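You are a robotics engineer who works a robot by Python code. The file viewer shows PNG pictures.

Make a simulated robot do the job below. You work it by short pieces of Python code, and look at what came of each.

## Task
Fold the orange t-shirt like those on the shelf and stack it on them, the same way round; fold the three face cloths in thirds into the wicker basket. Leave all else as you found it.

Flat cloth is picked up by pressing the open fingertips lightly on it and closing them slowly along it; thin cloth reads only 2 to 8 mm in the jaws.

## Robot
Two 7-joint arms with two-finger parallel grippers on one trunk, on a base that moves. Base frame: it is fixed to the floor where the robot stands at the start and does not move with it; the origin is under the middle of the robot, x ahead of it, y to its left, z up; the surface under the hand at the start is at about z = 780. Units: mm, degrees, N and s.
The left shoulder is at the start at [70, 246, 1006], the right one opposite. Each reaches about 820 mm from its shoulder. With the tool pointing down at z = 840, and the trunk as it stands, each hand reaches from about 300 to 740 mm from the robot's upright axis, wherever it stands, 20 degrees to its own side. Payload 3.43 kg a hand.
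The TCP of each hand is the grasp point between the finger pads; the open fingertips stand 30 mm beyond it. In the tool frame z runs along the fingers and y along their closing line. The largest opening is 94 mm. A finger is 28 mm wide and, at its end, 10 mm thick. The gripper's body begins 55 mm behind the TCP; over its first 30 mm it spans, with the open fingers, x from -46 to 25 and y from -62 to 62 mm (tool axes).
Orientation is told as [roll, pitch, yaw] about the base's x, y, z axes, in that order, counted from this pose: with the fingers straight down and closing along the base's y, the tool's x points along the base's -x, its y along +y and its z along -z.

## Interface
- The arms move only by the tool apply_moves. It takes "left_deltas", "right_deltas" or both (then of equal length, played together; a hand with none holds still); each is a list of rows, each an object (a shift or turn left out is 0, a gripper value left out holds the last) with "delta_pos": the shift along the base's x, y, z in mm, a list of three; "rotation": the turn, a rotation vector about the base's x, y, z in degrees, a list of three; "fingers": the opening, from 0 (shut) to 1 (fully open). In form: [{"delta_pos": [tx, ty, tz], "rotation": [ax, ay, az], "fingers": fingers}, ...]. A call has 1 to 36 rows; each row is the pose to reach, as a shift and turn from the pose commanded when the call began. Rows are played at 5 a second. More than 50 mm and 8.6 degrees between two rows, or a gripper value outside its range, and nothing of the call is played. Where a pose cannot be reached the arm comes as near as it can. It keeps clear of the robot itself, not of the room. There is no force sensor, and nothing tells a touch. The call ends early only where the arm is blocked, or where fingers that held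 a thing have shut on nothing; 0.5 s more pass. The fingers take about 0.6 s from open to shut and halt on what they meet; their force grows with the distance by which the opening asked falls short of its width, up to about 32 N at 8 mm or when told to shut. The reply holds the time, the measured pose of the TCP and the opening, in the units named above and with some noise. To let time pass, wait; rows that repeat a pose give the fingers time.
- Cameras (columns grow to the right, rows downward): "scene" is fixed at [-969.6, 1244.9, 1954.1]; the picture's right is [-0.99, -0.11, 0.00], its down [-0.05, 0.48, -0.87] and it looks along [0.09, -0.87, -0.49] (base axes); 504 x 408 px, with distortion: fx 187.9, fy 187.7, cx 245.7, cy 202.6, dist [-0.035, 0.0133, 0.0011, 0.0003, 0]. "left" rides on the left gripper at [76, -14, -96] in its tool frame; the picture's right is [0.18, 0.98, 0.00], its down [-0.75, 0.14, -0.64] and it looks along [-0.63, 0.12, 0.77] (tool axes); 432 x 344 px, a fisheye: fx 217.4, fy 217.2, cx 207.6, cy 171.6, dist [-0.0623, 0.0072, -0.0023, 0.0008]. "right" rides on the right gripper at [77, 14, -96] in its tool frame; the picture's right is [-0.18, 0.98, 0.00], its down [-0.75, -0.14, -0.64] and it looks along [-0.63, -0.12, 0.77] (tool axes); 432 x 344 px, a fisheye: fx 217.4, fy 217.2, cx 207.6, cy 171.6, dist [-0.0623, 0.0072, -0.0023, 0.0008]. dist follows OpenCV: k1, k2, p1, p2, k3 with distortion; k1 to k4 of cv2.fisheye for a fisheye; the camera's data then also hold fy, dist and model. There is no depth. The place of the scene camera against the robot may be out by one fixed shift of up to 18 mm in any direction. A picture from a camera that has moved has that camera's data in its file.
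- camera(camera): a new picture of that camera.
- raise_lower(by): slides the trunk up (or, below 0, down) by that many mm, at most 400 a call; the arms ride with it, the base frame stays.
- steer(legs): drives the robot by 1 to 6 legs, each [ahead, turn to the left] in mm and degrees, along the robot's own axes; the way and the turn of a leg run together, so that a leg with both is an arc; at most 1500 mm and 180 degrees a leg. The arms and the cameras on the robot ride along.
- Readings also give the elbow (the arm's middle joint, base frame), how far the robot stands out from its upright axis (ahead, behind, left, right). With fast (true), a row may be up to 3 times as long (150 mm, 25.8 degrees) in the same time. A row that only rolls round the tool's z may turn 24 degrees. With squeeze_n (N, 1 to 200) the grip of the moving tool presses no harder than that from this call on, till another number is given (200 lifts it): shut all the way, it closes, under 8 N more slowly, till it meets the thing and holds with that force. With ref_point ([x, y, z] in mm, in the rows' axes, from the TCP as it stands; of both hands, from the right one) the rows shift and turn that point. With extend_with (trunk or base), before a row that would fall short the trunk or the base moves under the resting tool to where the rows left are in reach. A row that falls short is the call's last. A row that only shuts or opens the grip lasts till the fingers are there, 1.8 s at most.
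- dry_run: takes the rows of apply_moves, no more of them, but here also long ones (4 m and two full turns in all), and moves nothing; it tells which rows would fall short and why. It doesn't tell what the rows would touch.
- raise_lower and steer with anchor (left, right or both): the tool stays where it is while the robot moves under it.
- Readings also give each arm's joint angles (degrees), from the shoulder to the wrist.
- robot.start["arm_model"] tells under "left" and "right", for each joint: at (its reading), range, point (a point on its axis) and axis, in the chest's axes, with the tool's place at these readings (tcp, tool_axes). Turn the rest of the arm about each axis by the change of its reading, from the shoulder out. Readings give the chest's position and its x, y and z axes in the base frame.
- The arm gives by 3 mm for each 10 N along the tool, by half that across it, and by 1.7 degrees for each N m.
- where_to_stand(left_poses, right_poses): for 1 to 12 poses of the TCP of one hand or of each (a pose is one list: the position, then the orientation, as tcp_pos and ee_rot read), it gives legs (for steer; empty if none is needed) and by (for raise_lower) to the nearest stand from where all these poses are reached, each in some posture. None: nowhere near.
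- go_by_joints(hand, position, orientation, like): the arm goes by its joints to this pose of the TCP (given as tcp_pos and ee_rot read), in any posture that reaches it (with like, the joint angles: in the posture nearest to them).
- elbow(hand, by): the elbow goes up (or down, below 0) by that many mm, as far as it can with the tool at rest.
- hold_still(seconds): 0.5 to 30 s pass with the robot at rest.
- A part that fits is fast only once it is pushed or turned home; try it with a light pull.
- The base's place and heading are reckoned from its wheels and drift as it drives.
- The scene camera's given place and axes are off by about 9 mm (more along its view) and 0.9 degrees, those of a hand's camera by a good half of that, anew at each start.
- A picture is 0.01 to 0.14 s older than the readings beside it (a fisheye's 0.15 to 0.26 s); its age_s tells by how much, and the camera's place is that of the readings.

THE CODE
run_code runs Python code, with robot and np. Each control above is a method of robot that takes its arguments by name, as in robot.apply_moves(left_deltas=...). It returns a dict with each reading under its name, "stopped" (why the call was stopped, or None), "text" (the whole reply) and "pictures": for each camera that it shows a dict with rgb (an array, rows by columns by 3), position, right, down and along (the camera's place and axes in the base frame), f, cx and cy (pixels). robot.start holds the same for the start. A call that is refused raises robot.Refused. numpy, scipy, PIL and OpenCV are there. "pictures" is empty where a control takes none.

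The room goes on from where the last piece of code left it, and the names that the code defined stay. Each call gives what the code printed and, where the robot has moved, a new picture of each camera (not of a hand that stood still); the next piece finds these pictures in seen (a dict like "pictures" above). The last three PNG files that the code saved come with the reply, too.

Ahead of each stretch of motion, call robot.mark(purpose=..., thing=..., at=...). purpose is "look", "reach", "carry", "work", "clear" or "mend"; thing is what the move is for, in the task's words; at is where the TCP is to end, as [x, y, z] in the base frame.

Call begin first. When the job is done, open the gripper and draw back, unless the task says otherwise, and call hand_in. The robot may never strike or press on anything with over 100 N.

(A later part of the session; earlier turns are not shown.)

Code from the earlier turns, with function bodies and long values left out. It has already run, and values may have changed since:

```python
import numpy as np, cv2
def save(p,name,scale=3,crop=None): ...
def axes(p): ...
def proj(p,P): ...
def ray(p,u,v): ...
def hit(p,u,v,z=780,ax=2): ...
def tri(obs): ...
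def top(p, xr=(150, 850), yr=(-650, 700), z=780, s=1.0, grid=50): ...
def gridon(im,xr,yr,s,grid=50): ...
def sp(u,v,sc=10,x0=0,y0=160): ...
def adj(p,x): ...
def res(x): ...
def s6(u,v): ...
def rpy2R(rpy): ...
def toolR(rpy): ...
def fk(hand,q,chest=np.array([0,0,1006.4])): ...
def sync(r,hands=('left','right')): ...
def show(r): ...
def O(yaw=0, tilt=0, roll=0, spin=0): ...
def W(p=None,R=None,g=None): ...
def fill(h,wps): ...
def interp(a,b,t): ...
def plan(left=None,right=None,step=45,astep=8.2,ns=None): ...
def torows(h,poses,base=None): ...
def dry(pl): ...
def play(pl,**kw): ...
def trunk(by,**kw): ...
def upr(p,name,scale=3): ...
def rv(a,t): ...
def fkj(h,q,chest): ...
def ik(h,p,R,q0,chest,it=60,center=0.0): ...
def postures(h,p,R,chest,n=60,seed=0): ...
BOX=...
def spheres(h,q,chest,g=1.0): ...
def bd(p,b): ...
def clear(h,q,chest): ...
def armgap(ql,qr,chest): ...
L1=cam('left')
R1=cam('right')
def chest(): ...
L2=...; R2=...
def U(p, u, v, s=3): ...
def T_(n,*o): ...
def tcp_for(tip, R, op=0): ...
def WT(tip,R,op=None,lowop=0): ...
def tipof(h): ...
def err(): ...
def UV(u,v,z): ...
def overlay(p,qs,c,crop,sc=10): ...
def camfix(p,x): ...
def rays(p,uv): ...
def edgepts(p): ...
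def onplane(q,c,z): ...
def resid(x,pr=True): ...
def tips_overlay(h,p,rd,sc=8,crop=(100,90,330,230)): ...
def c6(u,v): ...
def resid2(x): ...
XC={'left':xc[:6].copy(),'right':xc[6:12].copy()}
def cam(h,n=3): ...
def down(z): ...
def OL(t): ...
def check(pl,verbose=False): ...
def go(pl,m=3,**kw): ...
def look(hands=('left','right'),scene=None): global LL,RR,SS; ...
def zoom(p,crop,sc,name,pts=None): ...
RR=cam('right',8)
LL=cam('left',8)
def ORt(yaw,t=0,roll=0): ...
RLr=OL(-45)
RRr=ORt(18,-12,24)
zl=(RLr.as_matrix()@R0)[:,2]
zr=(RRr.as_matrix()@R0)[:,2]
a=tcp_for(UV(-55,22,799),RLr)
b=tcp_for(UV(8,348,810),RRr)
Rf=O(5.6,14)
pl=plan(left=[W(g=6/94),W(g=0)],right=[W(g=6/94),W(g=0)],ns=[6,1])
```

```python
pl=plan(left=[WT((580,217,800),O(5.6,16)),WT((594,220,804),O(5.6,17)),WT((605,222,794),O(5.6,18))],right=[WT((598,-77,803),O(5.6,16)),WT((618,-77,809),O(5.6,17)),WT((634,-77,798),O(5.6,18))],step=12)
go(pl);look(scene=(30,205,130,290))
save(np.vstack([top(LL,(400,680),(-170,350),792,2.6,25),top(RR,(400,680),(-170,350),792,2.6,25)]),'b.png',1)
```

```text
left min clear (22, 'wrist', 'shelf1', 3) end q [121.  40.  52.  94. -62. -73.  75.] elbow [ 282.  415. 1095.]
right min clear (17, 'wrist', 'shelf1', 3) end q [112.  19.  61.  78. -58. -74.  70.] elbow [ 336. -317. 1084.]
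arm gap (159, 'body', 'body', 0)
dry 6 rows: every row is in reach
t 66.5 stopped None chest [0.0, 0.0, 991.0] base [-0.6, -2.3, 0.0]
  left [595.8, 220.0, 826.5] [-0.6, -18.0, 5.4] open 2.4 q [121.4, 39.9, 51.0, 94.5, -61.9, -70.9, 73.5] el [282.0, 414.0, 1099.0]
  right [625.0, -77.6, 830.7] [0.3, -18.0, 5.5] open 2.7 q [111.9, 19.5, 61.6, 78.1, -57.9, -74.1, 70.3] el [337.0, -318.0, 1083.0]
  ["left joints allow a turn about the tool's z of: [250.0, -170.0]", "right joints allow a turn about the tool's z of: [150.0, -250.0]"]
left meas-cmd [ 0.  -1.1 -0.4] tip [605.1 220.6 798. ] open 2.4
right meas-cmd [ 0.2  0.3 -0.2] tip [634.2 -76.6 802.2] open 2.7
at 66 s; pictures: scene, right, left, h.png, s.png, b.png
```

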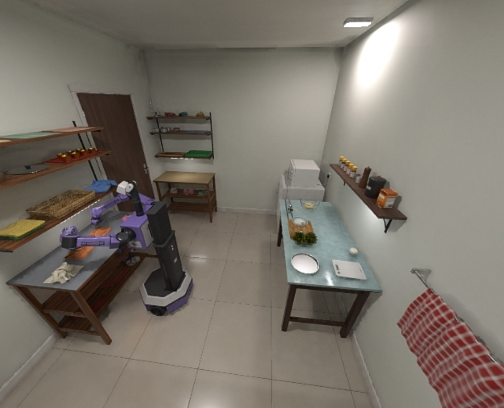

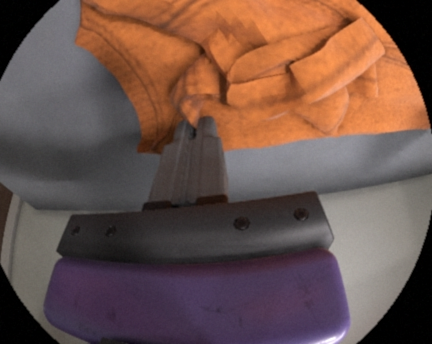

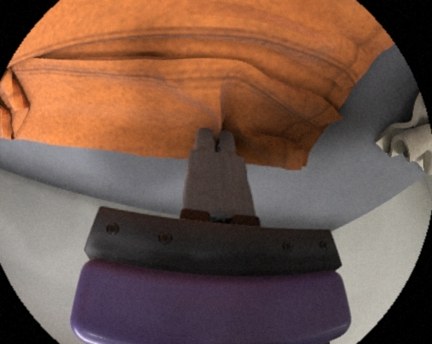

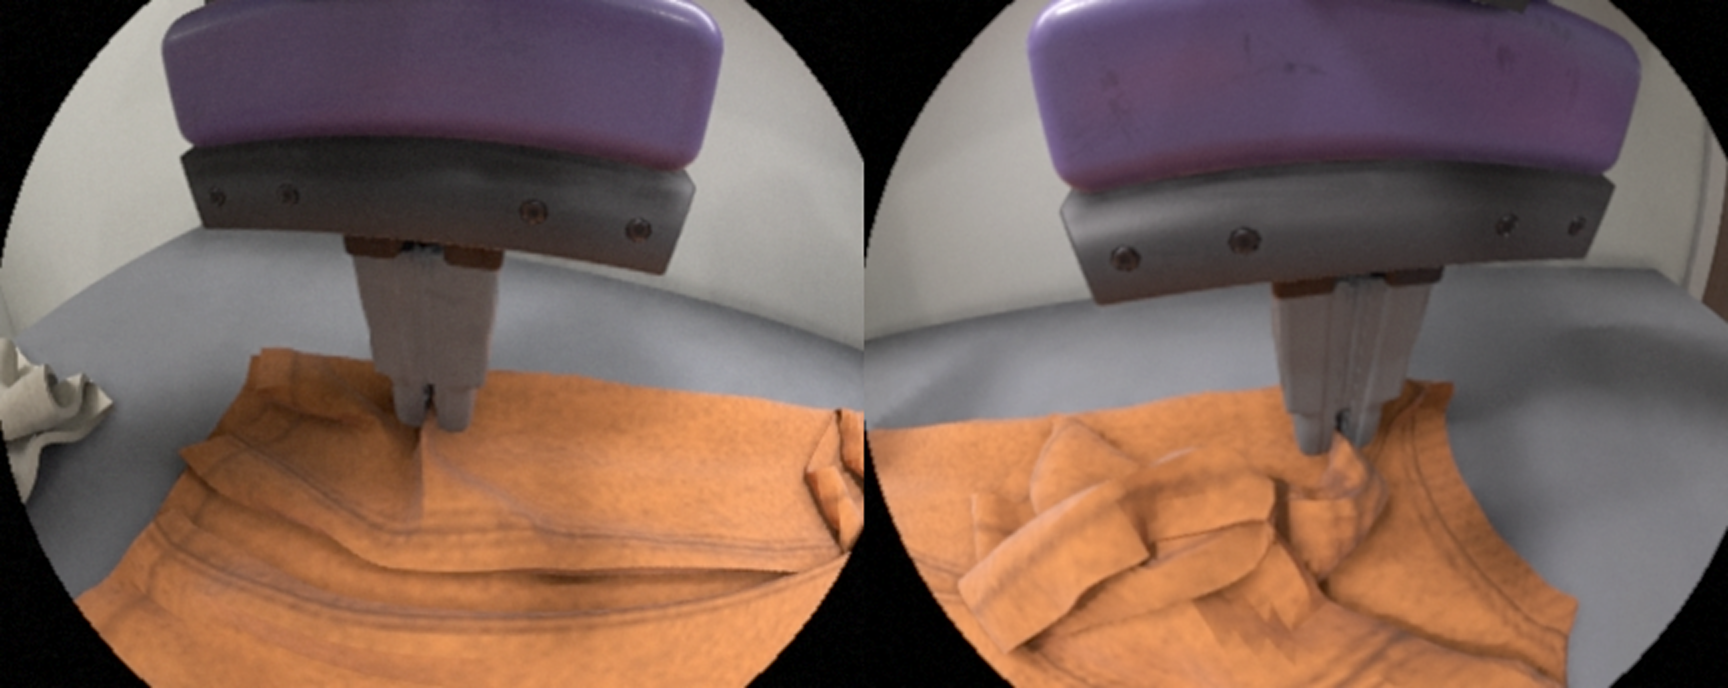

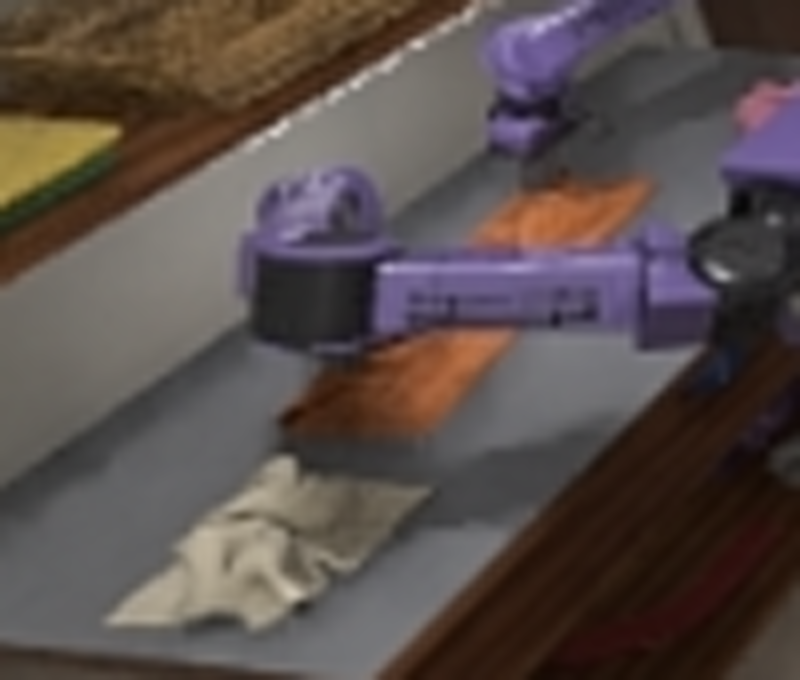

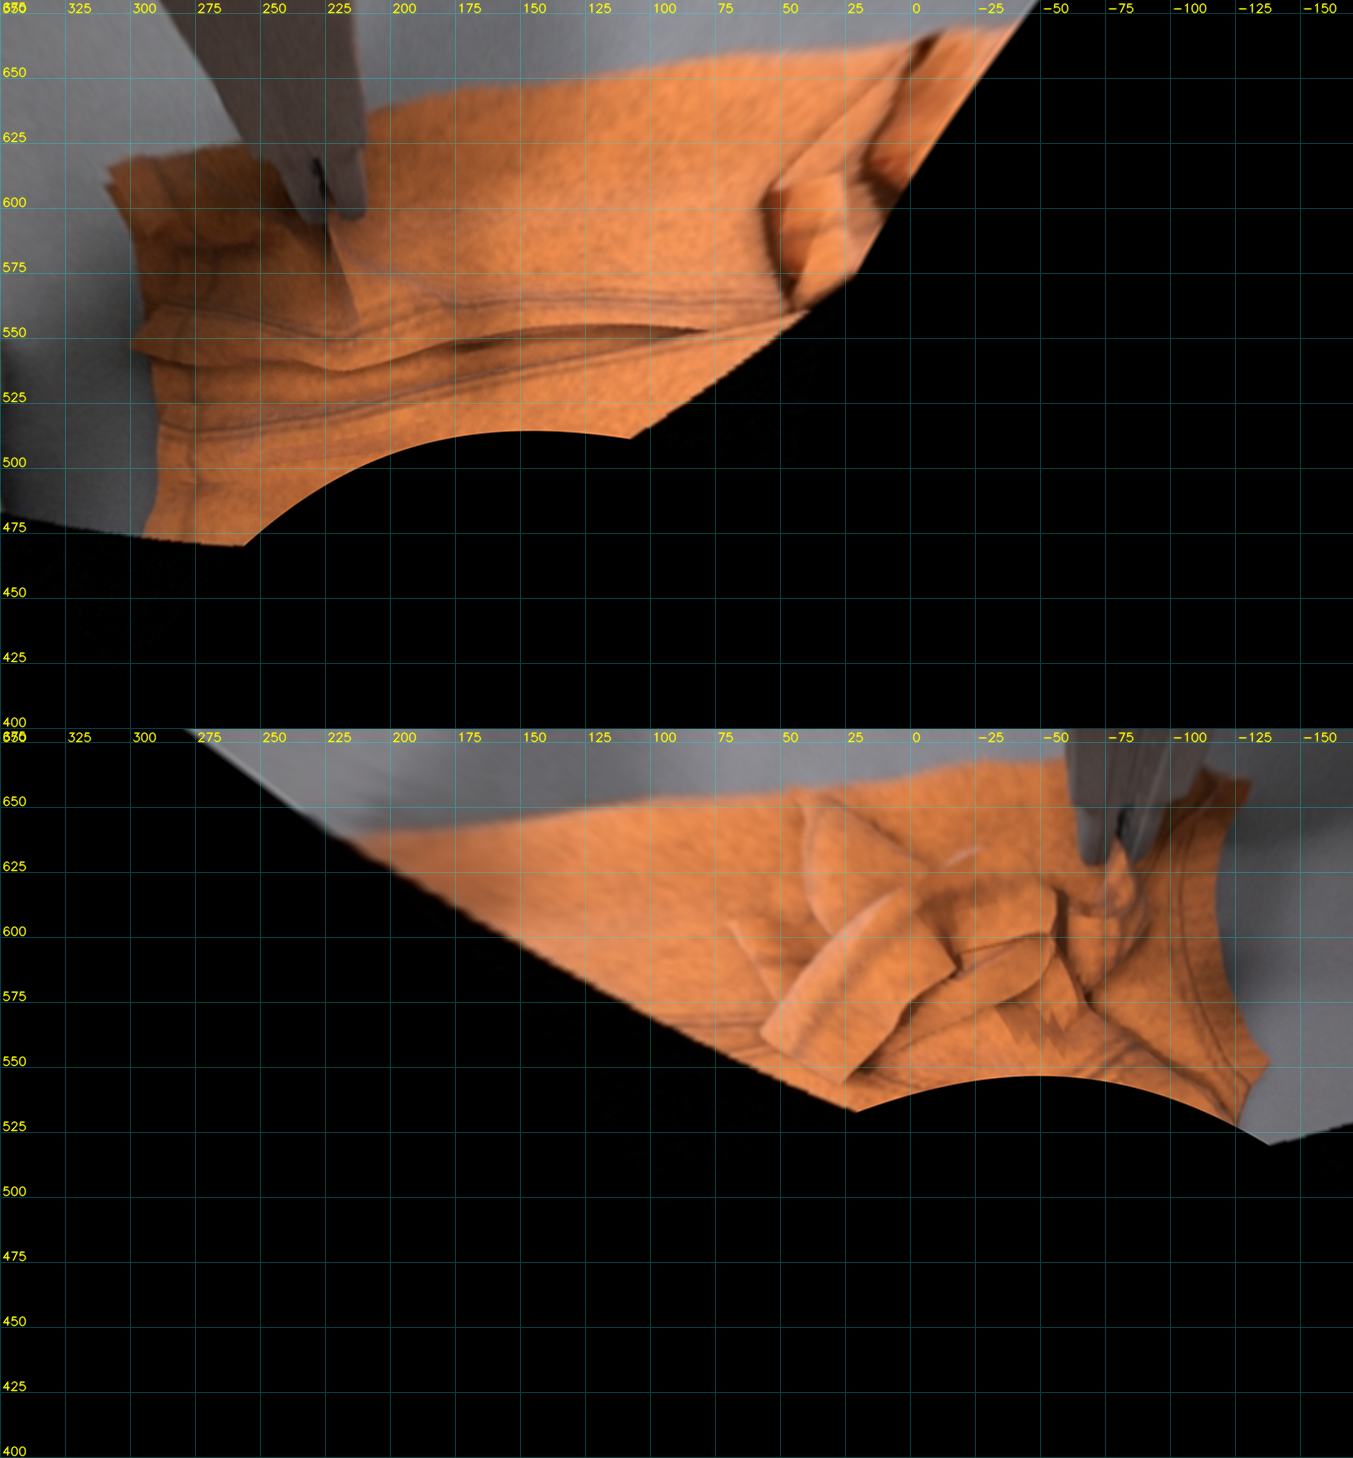

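```python
pl=plan(left=[WT((600,221,815),O(5.6,20)),WT((586,220,836),O(5.6,25))],right=[WT((628,-78,822),O(5.6,24)),WT((610,-80,852),O(5.6,32))],step=14)
go(pl);look(scene=(30,205,130,290))
```

```text
left min clear (13, 'wrist', 'shelf1', 2) end q [128.  45.  52. 105. -69. -73.  82.] elbow [ 254.  436. 1112.]
right min clear (7, 'wrist', 'shelf1', 2) end q [123.  27.  60.  98. -74. -68.  85.] elbow [ 304. -357. 1124.]
arm gap (166, 'body', 'body', 0)
dry 5 rows: every row is in reach
t 68.4 stopped None chest [0.1, 0.1, 990.2] base [-0.6, -2.3, 0.0]
  left [573.8, 217.8, 868.5] [-0.4, -25.1, 5.4] open 2.4 q [130.5, 44.1, 49.0, 105.1, -68.0, -70.3, 80.9] el [253.0, 432.0, 1121.0]
  right [594.5, -81.4, 883.7] [0.5, -32.0, 5.8] open 2.7 q [123.5, 27.4, 58.9, 98.2, -73.7, -66.2, 83.7] el [303.0, -357.0, 1126.0]
  ["left joints allow a turn about the tool's z of: [260.0, -170.0]", "right joints allow a turn about the tool's z of: [150.0, -260.0]"]
left meas-cmd [ 0.4 -1.  -0.6] tip [586.5 218.8 841.3] open 2.4
right meas-cmd [ 0.3  0.2 -1.2] tip [610.3 -79.5 858.3] open 2.7
at 68 s; pictures: scene, right, left, h.png, s.png
```

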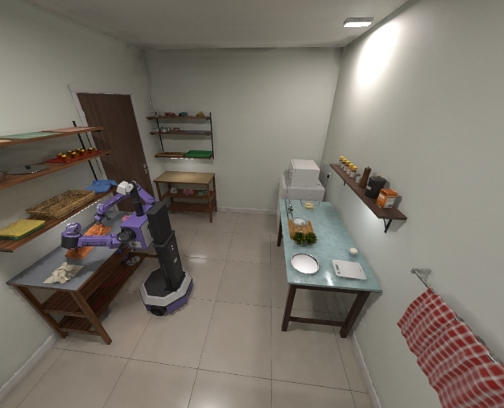

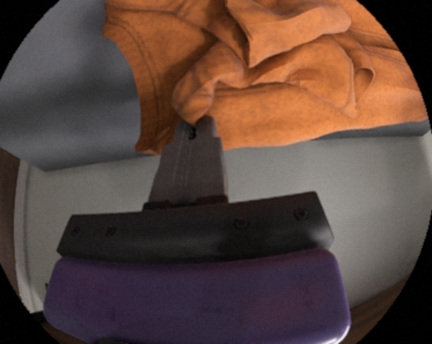

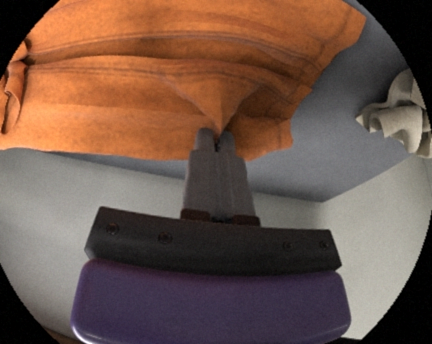

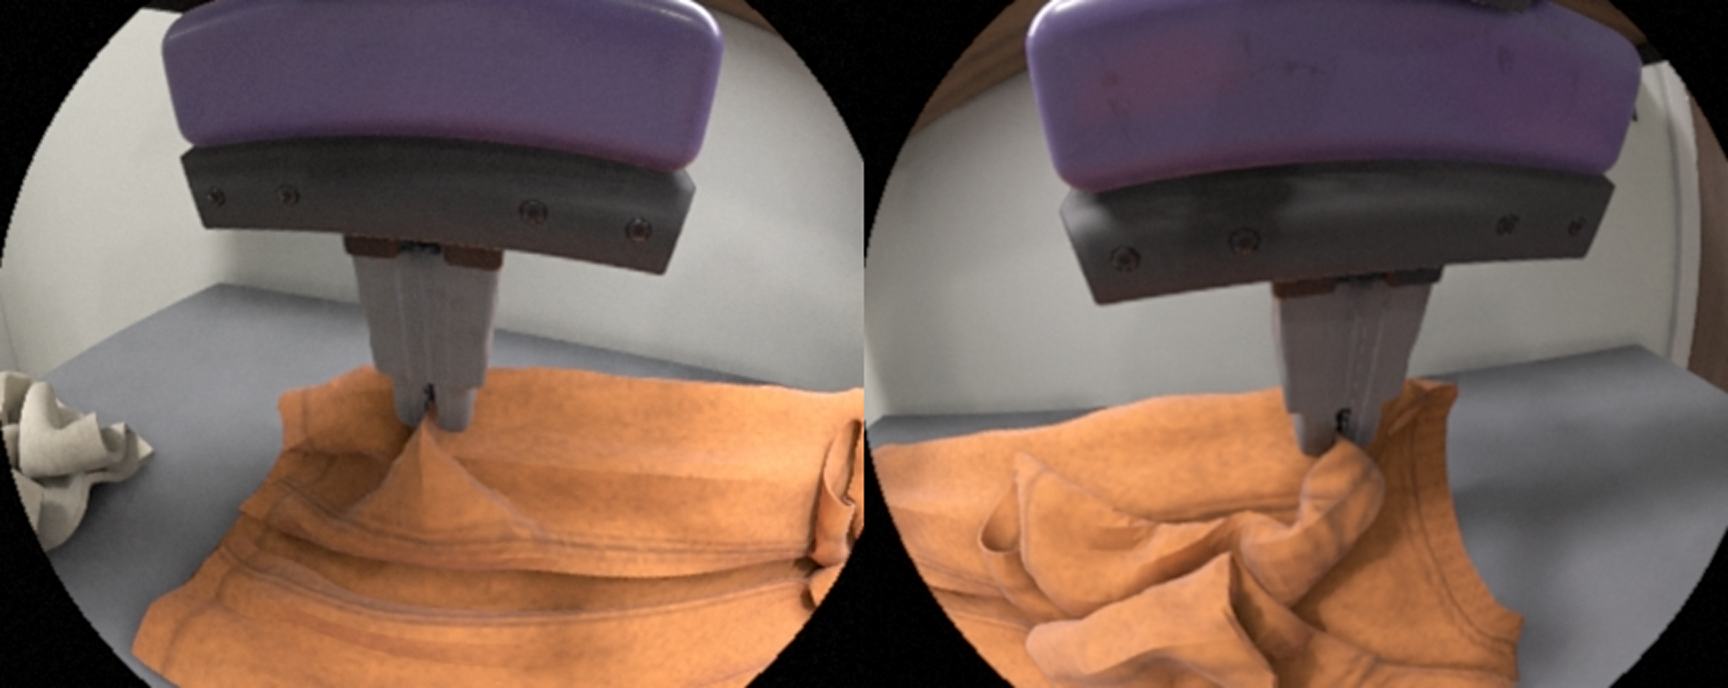

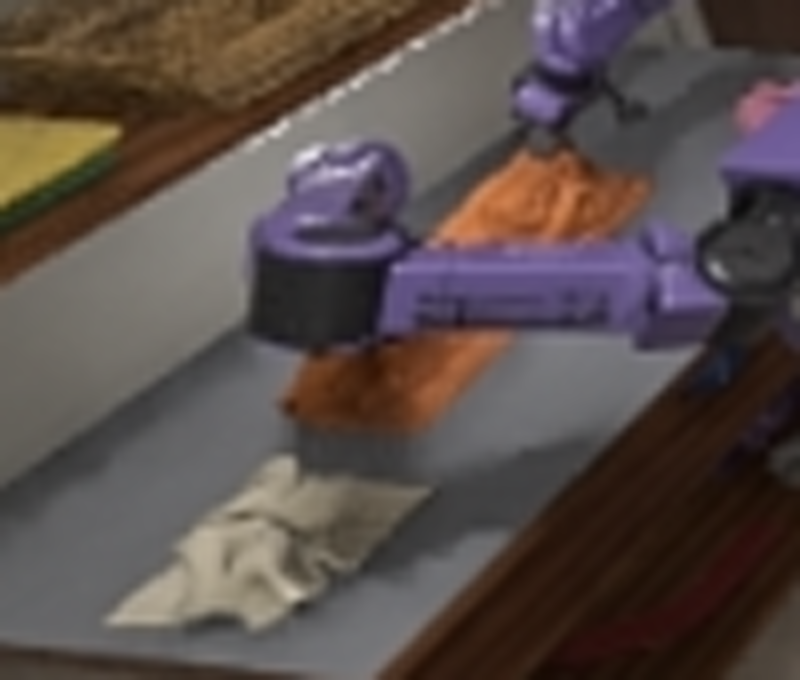

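```python
robot.mark(purpose='work',thing='orange t-shirt, lay the far edge down',at=[625,-77,822])
pl=plan(left=[WT((598,221,815),O(5.6,20)),WT((604,222,790),O(5.6,16)),W(g=26/94),WT((594,222,816),O(5.6,19),30)],
        right=[WT((627,-78,822),O(5.6,24)),WT((634,-77,790),O(5.6,16)),W(g=22/94),WT((624,-78,818),O(5.6,20),26)],step=16,ns=[0,0,2,2])
go(pl)
robot.mark(purpose='reach',thing='orange t-shirt, hem',at=[520,290,900])
pl=plan(left=[WT((540,250,850),O(7,17),40),WT((480,275,885),O(8,10),46)],right=[WT((570,-75,850),O(5.6,24),40),WT((500,-60,900),O(5.6,16),60)],step=35)
go(pl);look(scene=(30,205,130,290))
save(np.vstack([top(LL,(420,700),(-170,350),790,2.6,25),top(RR,(420,700),(-170,350),790,2.6,25)]),'b.png',1)
```

```text
left min clear (13, 'wrist', 'shelf1', 0) end q [124.  43.  53.  98. -62. -75.  77.] elbow [ 271.  425. 1102.]
right min clear (7, 'wrist', 'shelf1', 0) end q [116.  21.  61.  83. -59. -74.  73.] elbow [ 327. -328. 1098.]
arm gap (166, 'body', 'body', 3)
dry 10 rows: every row is in reach
t 80.8 stopped None chest [0.1, 0.1, 990.8] base [-0.6, -2.3, 0.0]
  left [584.3, 220.5, 847.6] [-0.5, -19.1, 5.5] open 30.5 q [125.3, 41.7, 50.6, 98.2, -61.5, -72.5, 75.7] el [270.0, 422.0, 1109.0]
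  right [613.9, -80.0, 849.8] [0.2, -20.0, 5.6] open 25.9 q [116.1, 21.5, 60.4, 83.4, -58.5, -72.9, 72.4] el [327.0, -328.0, 1100.0]
  ["left joints allow a turn about the tool's z of: [250.0, -170.0]", "right joints allow a turn about the tool's z of: [140.0, -250.0]"]
left meas-cmd [ 0.  -0.5 -1.3] tip [594.1 221.2 819.3] open 30.5
right meas-cmd [ 0.1 -1.  -1.2] tip [624.1 -78.9 821.6] open 25.9
left min clear (7, 'wrist', 'shelf1', 0) end q [140.  61.  52. 114. -44. -99.  84.] elbow [ 187.  488. 1103.]
right min clear (2, 'wrist', 'shelf1', 0) end q [132.  28.  65. 105. -45. -85.  88.] elbow [ 278. -357. 1161.]
arm gap (180, 'body', 'body', 0)
dry 5 rows: every row is in reach
Traceback (most recent call last):
  File "code41", line 8, in <module>
    go(pl);look(scene=(30,205,130,290))
    ~~^^^^
  File "code26", line 18, in go
    if c<m or not d: raise RuntimeError('not played: clearance %s, dry %s'%(c,d))
                     ^^^^^^^^^^^^^^^^^^^^^^^^^^^^^^^^^^^^^^^^^^^^^^^^^^^^^^^^^^^^
RuntimeError: not played: clearance 2, dry True
at 81 s; pictures: scene, right, left
```

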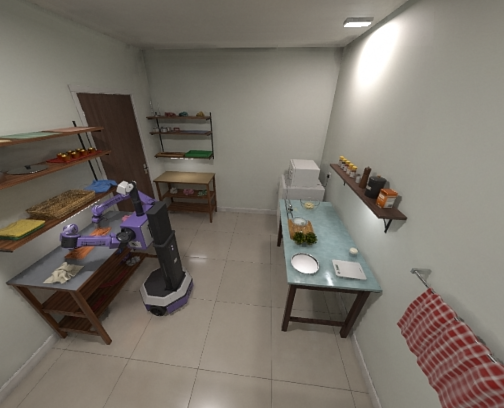

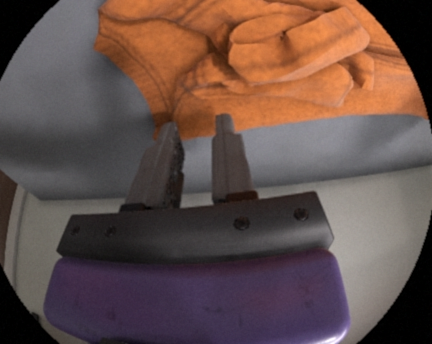

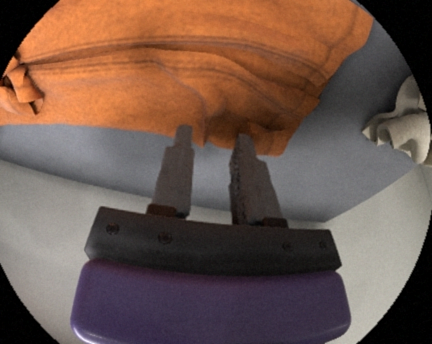

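```python
pl=plan(left=[WT((540,250,840),O(7,19),40),WT((490,280,885),O(8,12),46)],right=[WT((575,-78,838),O(5.6,25),40),WT((490,-70,905),O(5.6,16),70)],step=35)
go(pl);look(scene=(30,205,130,290))
save(np.vstack([top(LL,(420,700),(-170,350),790,2.6,25),top(RR,(420,700),(-170,350),790,2.6,25)]),'b.png',1)
```

```text
left min clear (14, 'wrist', 'shelf1', 0) end q [140.  61.  52. 114. -47. -97.  83.] elbow [ 187.  489. 1101.]
right min clear (8, 'wrist', 'shelf1', 0) end q [134.  30.  64. 107. -44. -85.  88.] elbow [ 270. -368. 1164.]
arm gap (181, 'body', 'body', 0)
dry 5 rows: every row is in reach
t 82.6 stopped None chest [0.4, 0.0, 990.0] base [-0.6, -2.3, 0.0]
  left [484.3, 278.4, 915.8] [-0.4, -12.1, 7.9] open 44.3 q [145.4, 59.0, 45.2, 113.9, -46.2, -92.7, 80.1] el [182.0, 484.0, 1116.0]
  right [481.8, -71.4, 936.7] [0.3, -16.3, 5.6] open 69.9 q [134.9, 29.9, 63.1, 107.9, -44.2, -83.9, 87.4] el [267.0, -368.0, 1167.0]
  ["left joints allow a turn about the tool's z of: [270.0, -170.0]", "right joints allow a turn about the tool's z of: [140.0, -300.0]"]
left meas-cmd [ 0.5 -0.7 -1.5] tip [490.6 279.1 886.5] open 44.3
right meas-cmd [ 0.  -0.6 -1. ] tip [490.2 -70.4 907.9] open 69.9
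at 83 s; pictures: scene, right, left, h.png, s.png, b.png
```

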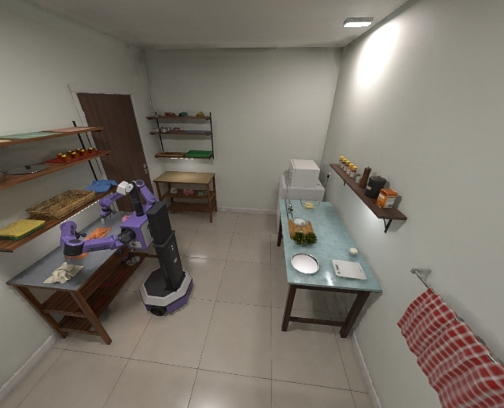

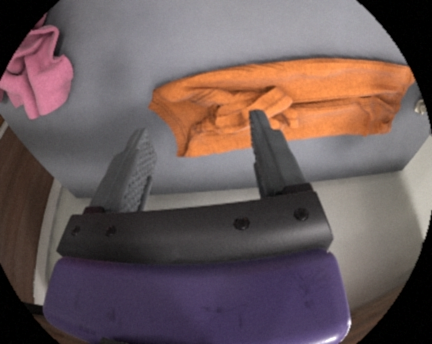

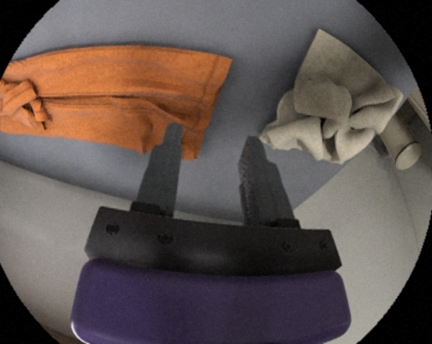

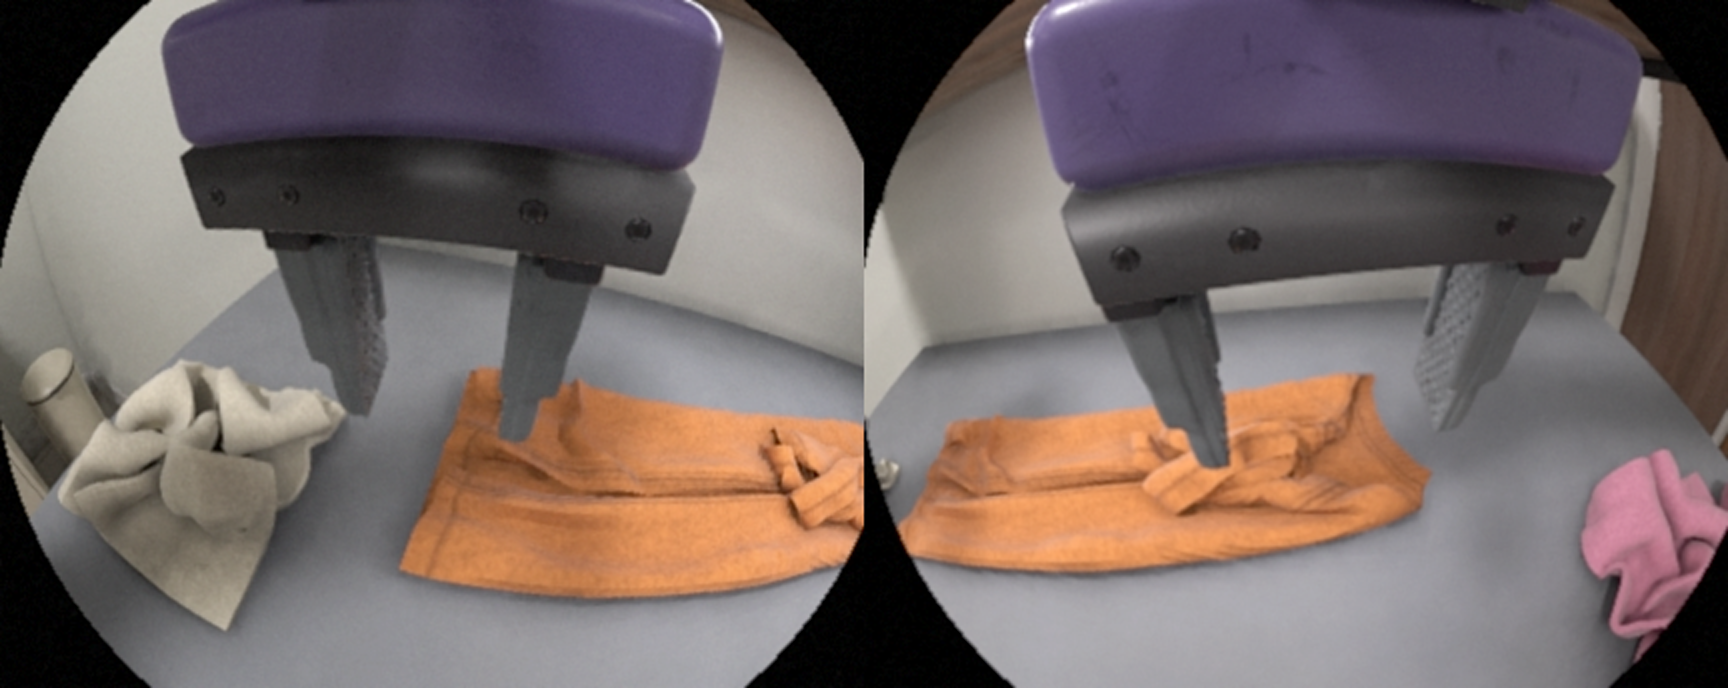

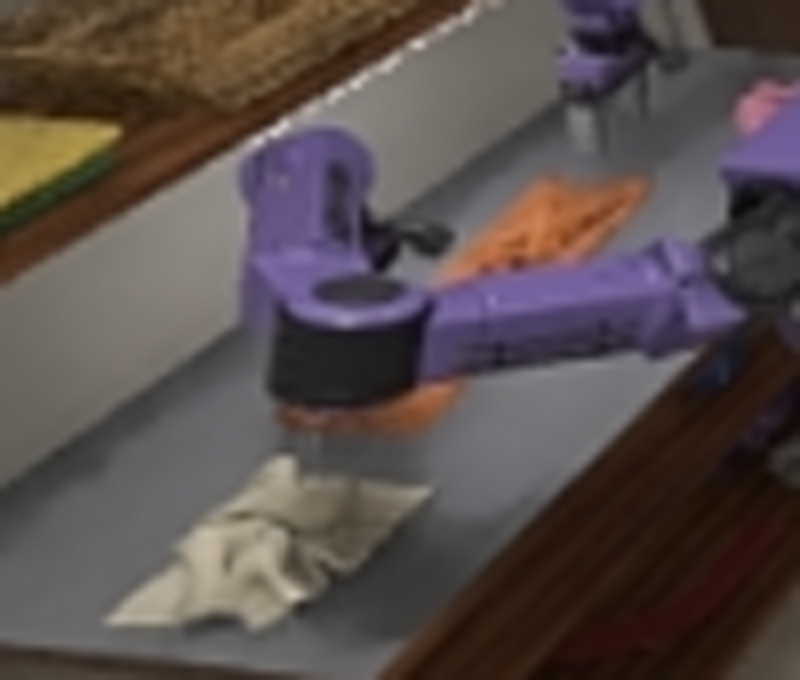

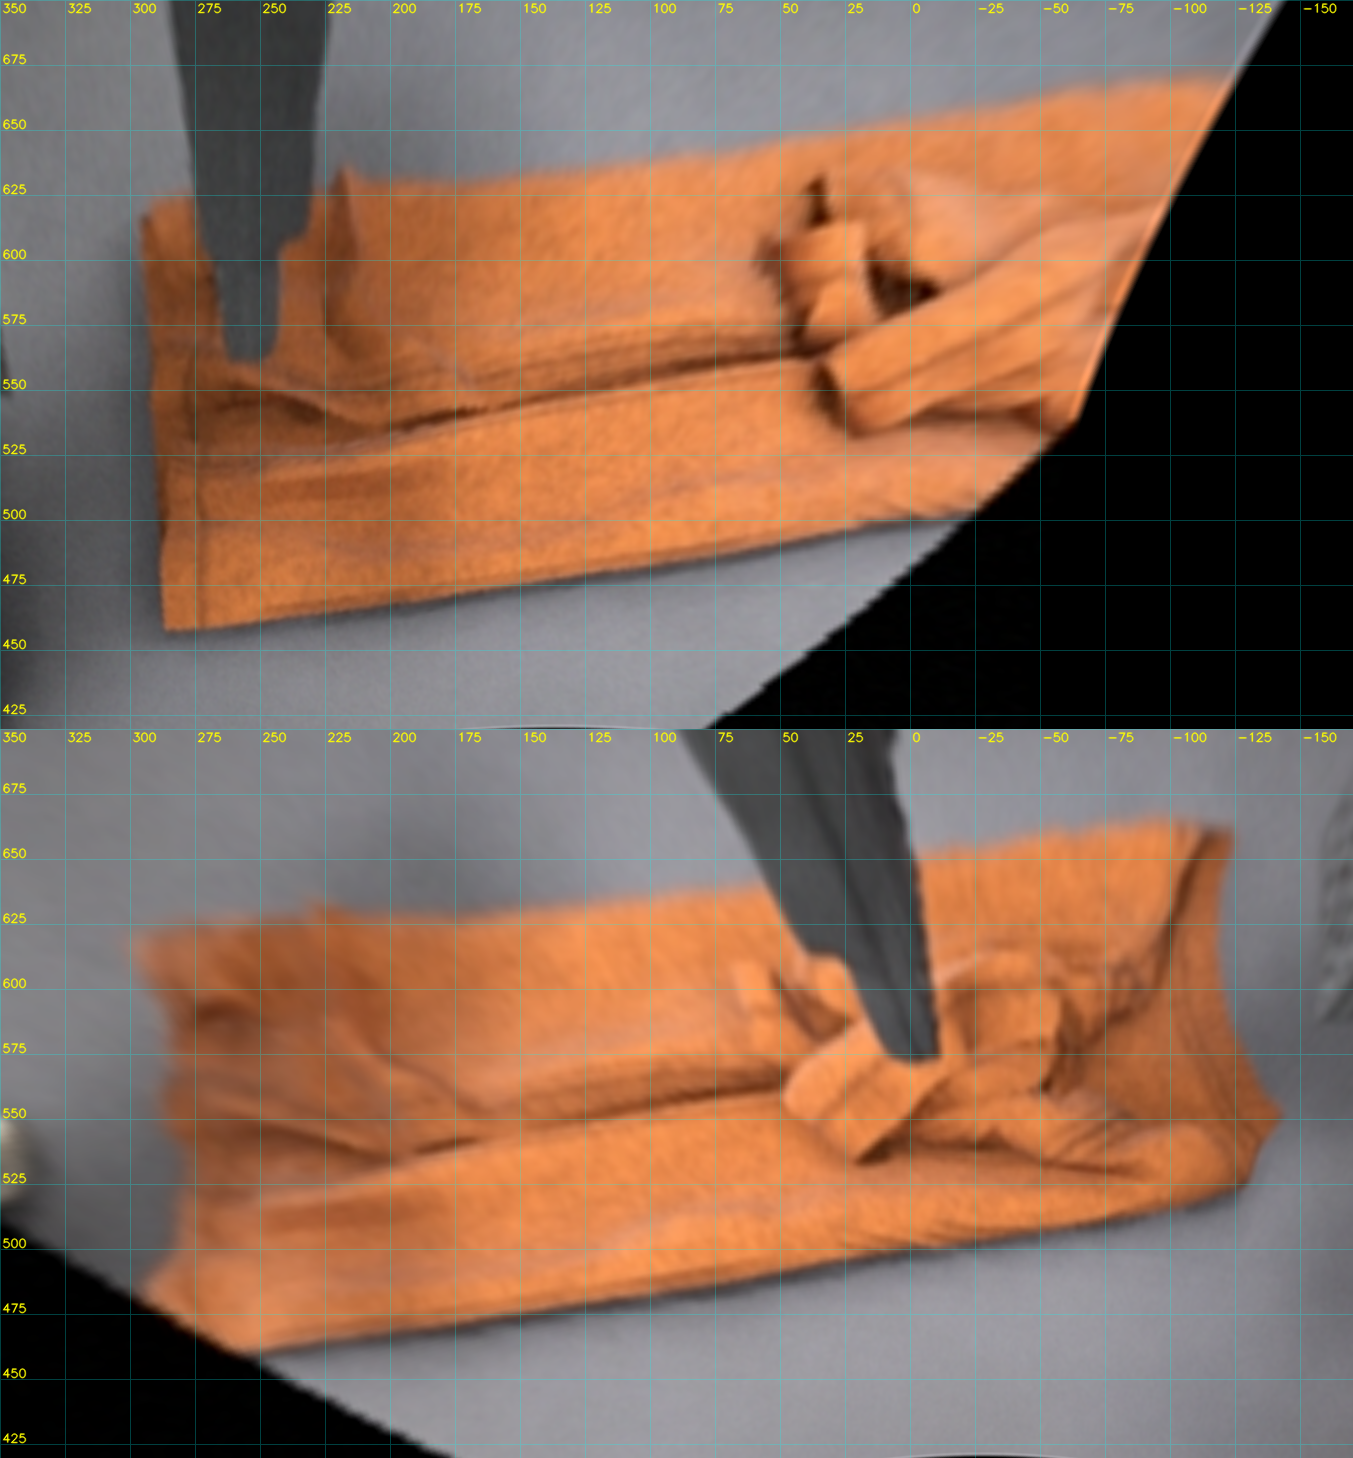

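```python
L1c=camfix(L1,XC['left']);L2c=camfix(L2,XC['left']);R1c=camfix(R1,XC['right']);R2c=camfix(R2,XC['right'])
T_('shelf FL top',U(L1c,342,680),U(L2c,311,825))
T_('shelf BL top',U(L1c,527,518),U(L2c,499,566))
T_('yellow front L',U(L1c,497,622),U(L2c,456,775))
T_('yellow front R',U(L1c,855,672),U(L2c,845,850))
T_('yellow back L',U(L1c,583,504),U(L2c,556,571))
T_('yellow back R',U(L1c,826,535),U(L2c,830,612))
T_('neck low',U(L1c,700,541),U(L2c,695,634))
T_('basket bot FL',U(L1c,997,752),U(L2c,978,915),U(R1c,148,407))
T_('basket rim FL',U(L1c,1020,658),U(L2c,1010,860),U(R1c,100,335))
T_('basket rim BR',U(L1c,1240,550),U(L2c,1265,598),U(R2c,600,528))
T_('basket rim BL',U(L2c,985,562),U(R2c,165,588))
T_('shelf FR',U(R1c,1155,332),U(R2c,1162,738))
RR=cam('right',10);LL=cam('left',10)
zoom(RR,(120,175,290,270),8,'a.png');zoom(LL,(340,195,432,285),10,'b.png')
save(top(L2c,(520,830),(250,570),1163,3,25),'c.png',1)
```

```text
shelf FL top [ 535.  549. 1127.] [0.6, 0.6]
shelf BL top [ 800.  547. 1130.] [2.2, 2.2]
yellow front L [ 578.  478. 1156.] [1.1, 1.1]
yellow front R [ 571.  303. 1164.] [0.9, 0.9]
yellow back L [ 755.  485. 1164.] [1.4, 1.4]
yellow back R [ 755.  307. 1166.] [0.0, 0.0]
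neck low [ 713.  390. 1164.] [2.3, 2.3]
basket bot FL [ 557.  224. 1132.] [1.9, 1.3, 0.9]
basket rim FL [ 554.  234. 1188.] [1.1, 3.4, 2.4]
basket rim BR [ 801. -138. 1198.] [4.7, 4.2, 0.8]
basket rim BL [ 766.  210. 1212.] [0.2, 0.2]
shelf FR [ 541. -446. 1129.] [0.4, 0.4]
at 83 s; pictures: a.png, b.png, c.png
```

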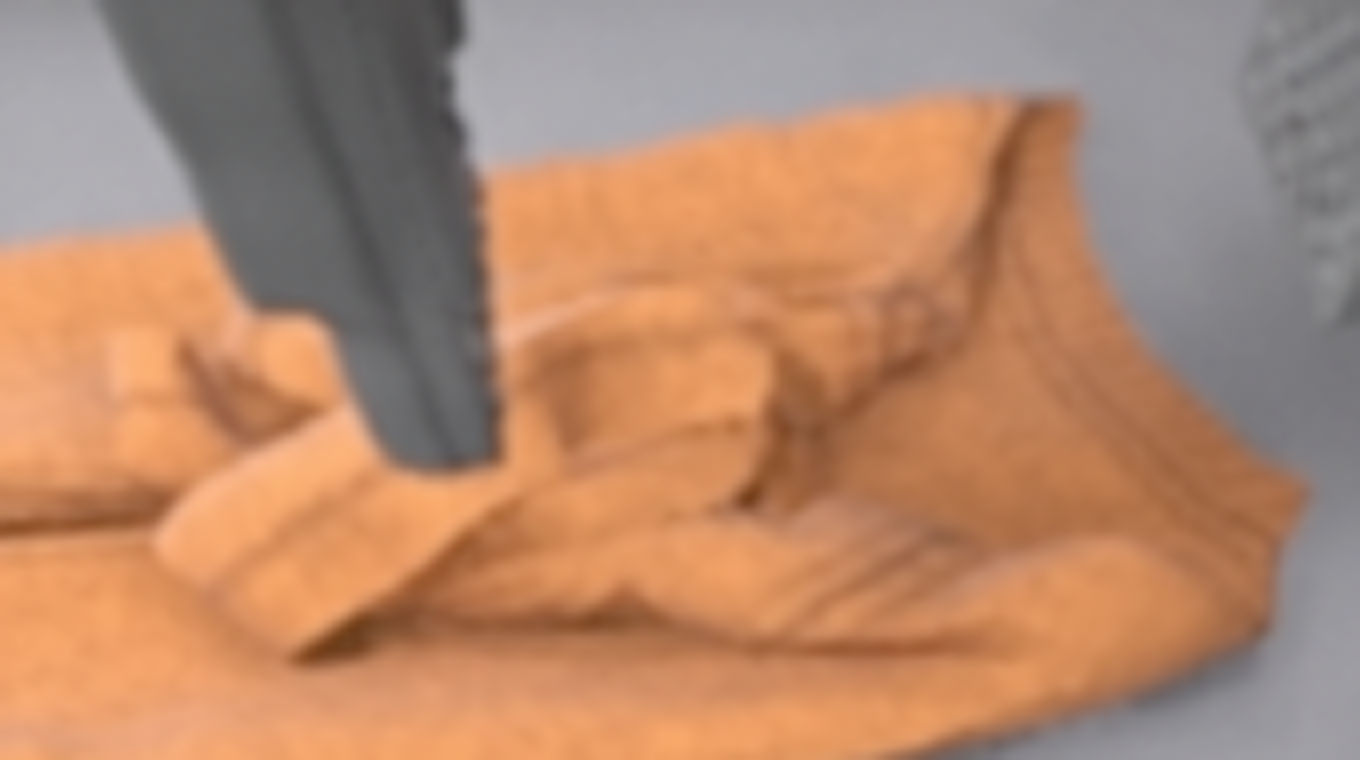

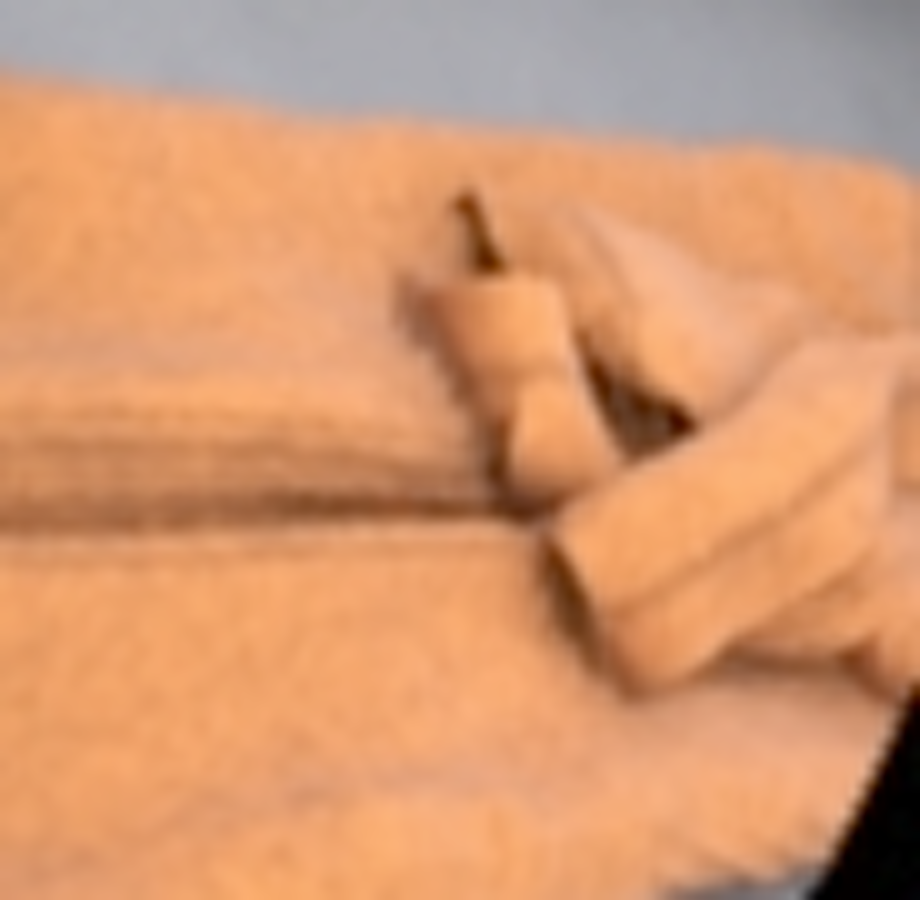

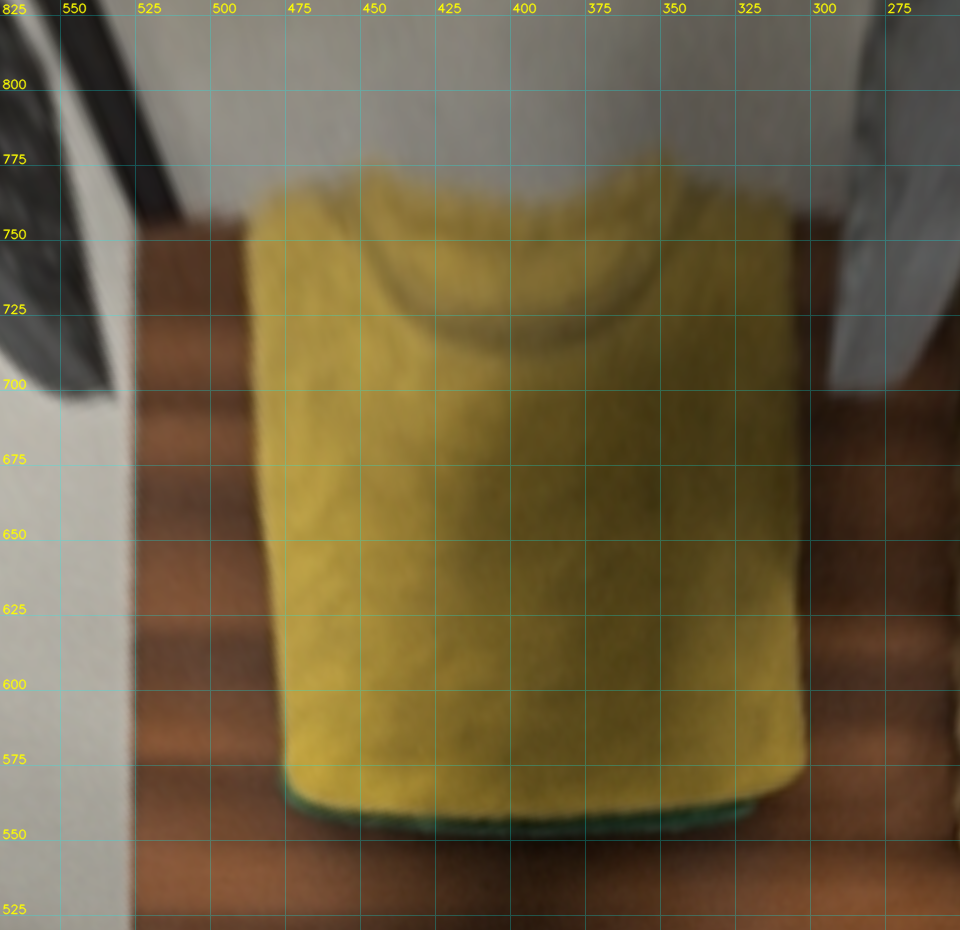

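```python
BOX['shelf1']=((537,-448,1102),(830,551,1129))
Rprev=RR;Lprev=LL
robot.mark(purpose='mend',thing='orange t-shirt, near sleeve lifted to redo the far fold',at=[585,-25,825])
pl=plan(right=[WT((545,-35,850),O(10,22),50),WT((580,-22,828),O(12,18),44)],step=35)
go(pl);look(('right',))
save(np.hstack([top(Rprev,(500,690),(-140,90),795,3.2,25),top(RR,(500,690),(-140,90),795,3.2,25)]),'b.png',1)
```

```text
right min clear (3, 'wrist', 'shelf1', 4) end q [117.  18.  65.  87. -56. -77.  75.] elbow [ 329. -309. 1107.]
arm gap (180, 'body', 'body', 4)
dry 5 rows: every row is in reach
t 84.2 stopped None chest [-0.1, 0.0, 990.4] base [-0.6, -2.3, 0.0]
  left [483.7, 278.5, 916.2] [-0.4, -12.1, 7.9] open 44.3 q [145.4, 59.1, 45.2, 114.0, -46.3, -92.7, 80.1] el [182.0, 484.0, 1116.0]
  right [570.0, -24.2, 859.8] [0.0, -18.2, 11.9] open 43.7 q [118.6, 17.1, 62.5, 87.8, -55.3, -74.5, 74.5] el [326.0, -306.0, 1114.0]
  ["right joints allow a turn about the tool's z of: [140.0, -260.0]"]
left meas-cmd [-0.1 -0.6 -1.1] tip [490.  279.2 886.9] open 44.3
right meas-cmd [-0.9 -0.3 -1.1] tip [579.2 -22.3 831.3] open 43.7
at 84 s; pictures: scene, right, h.png, b.png
```

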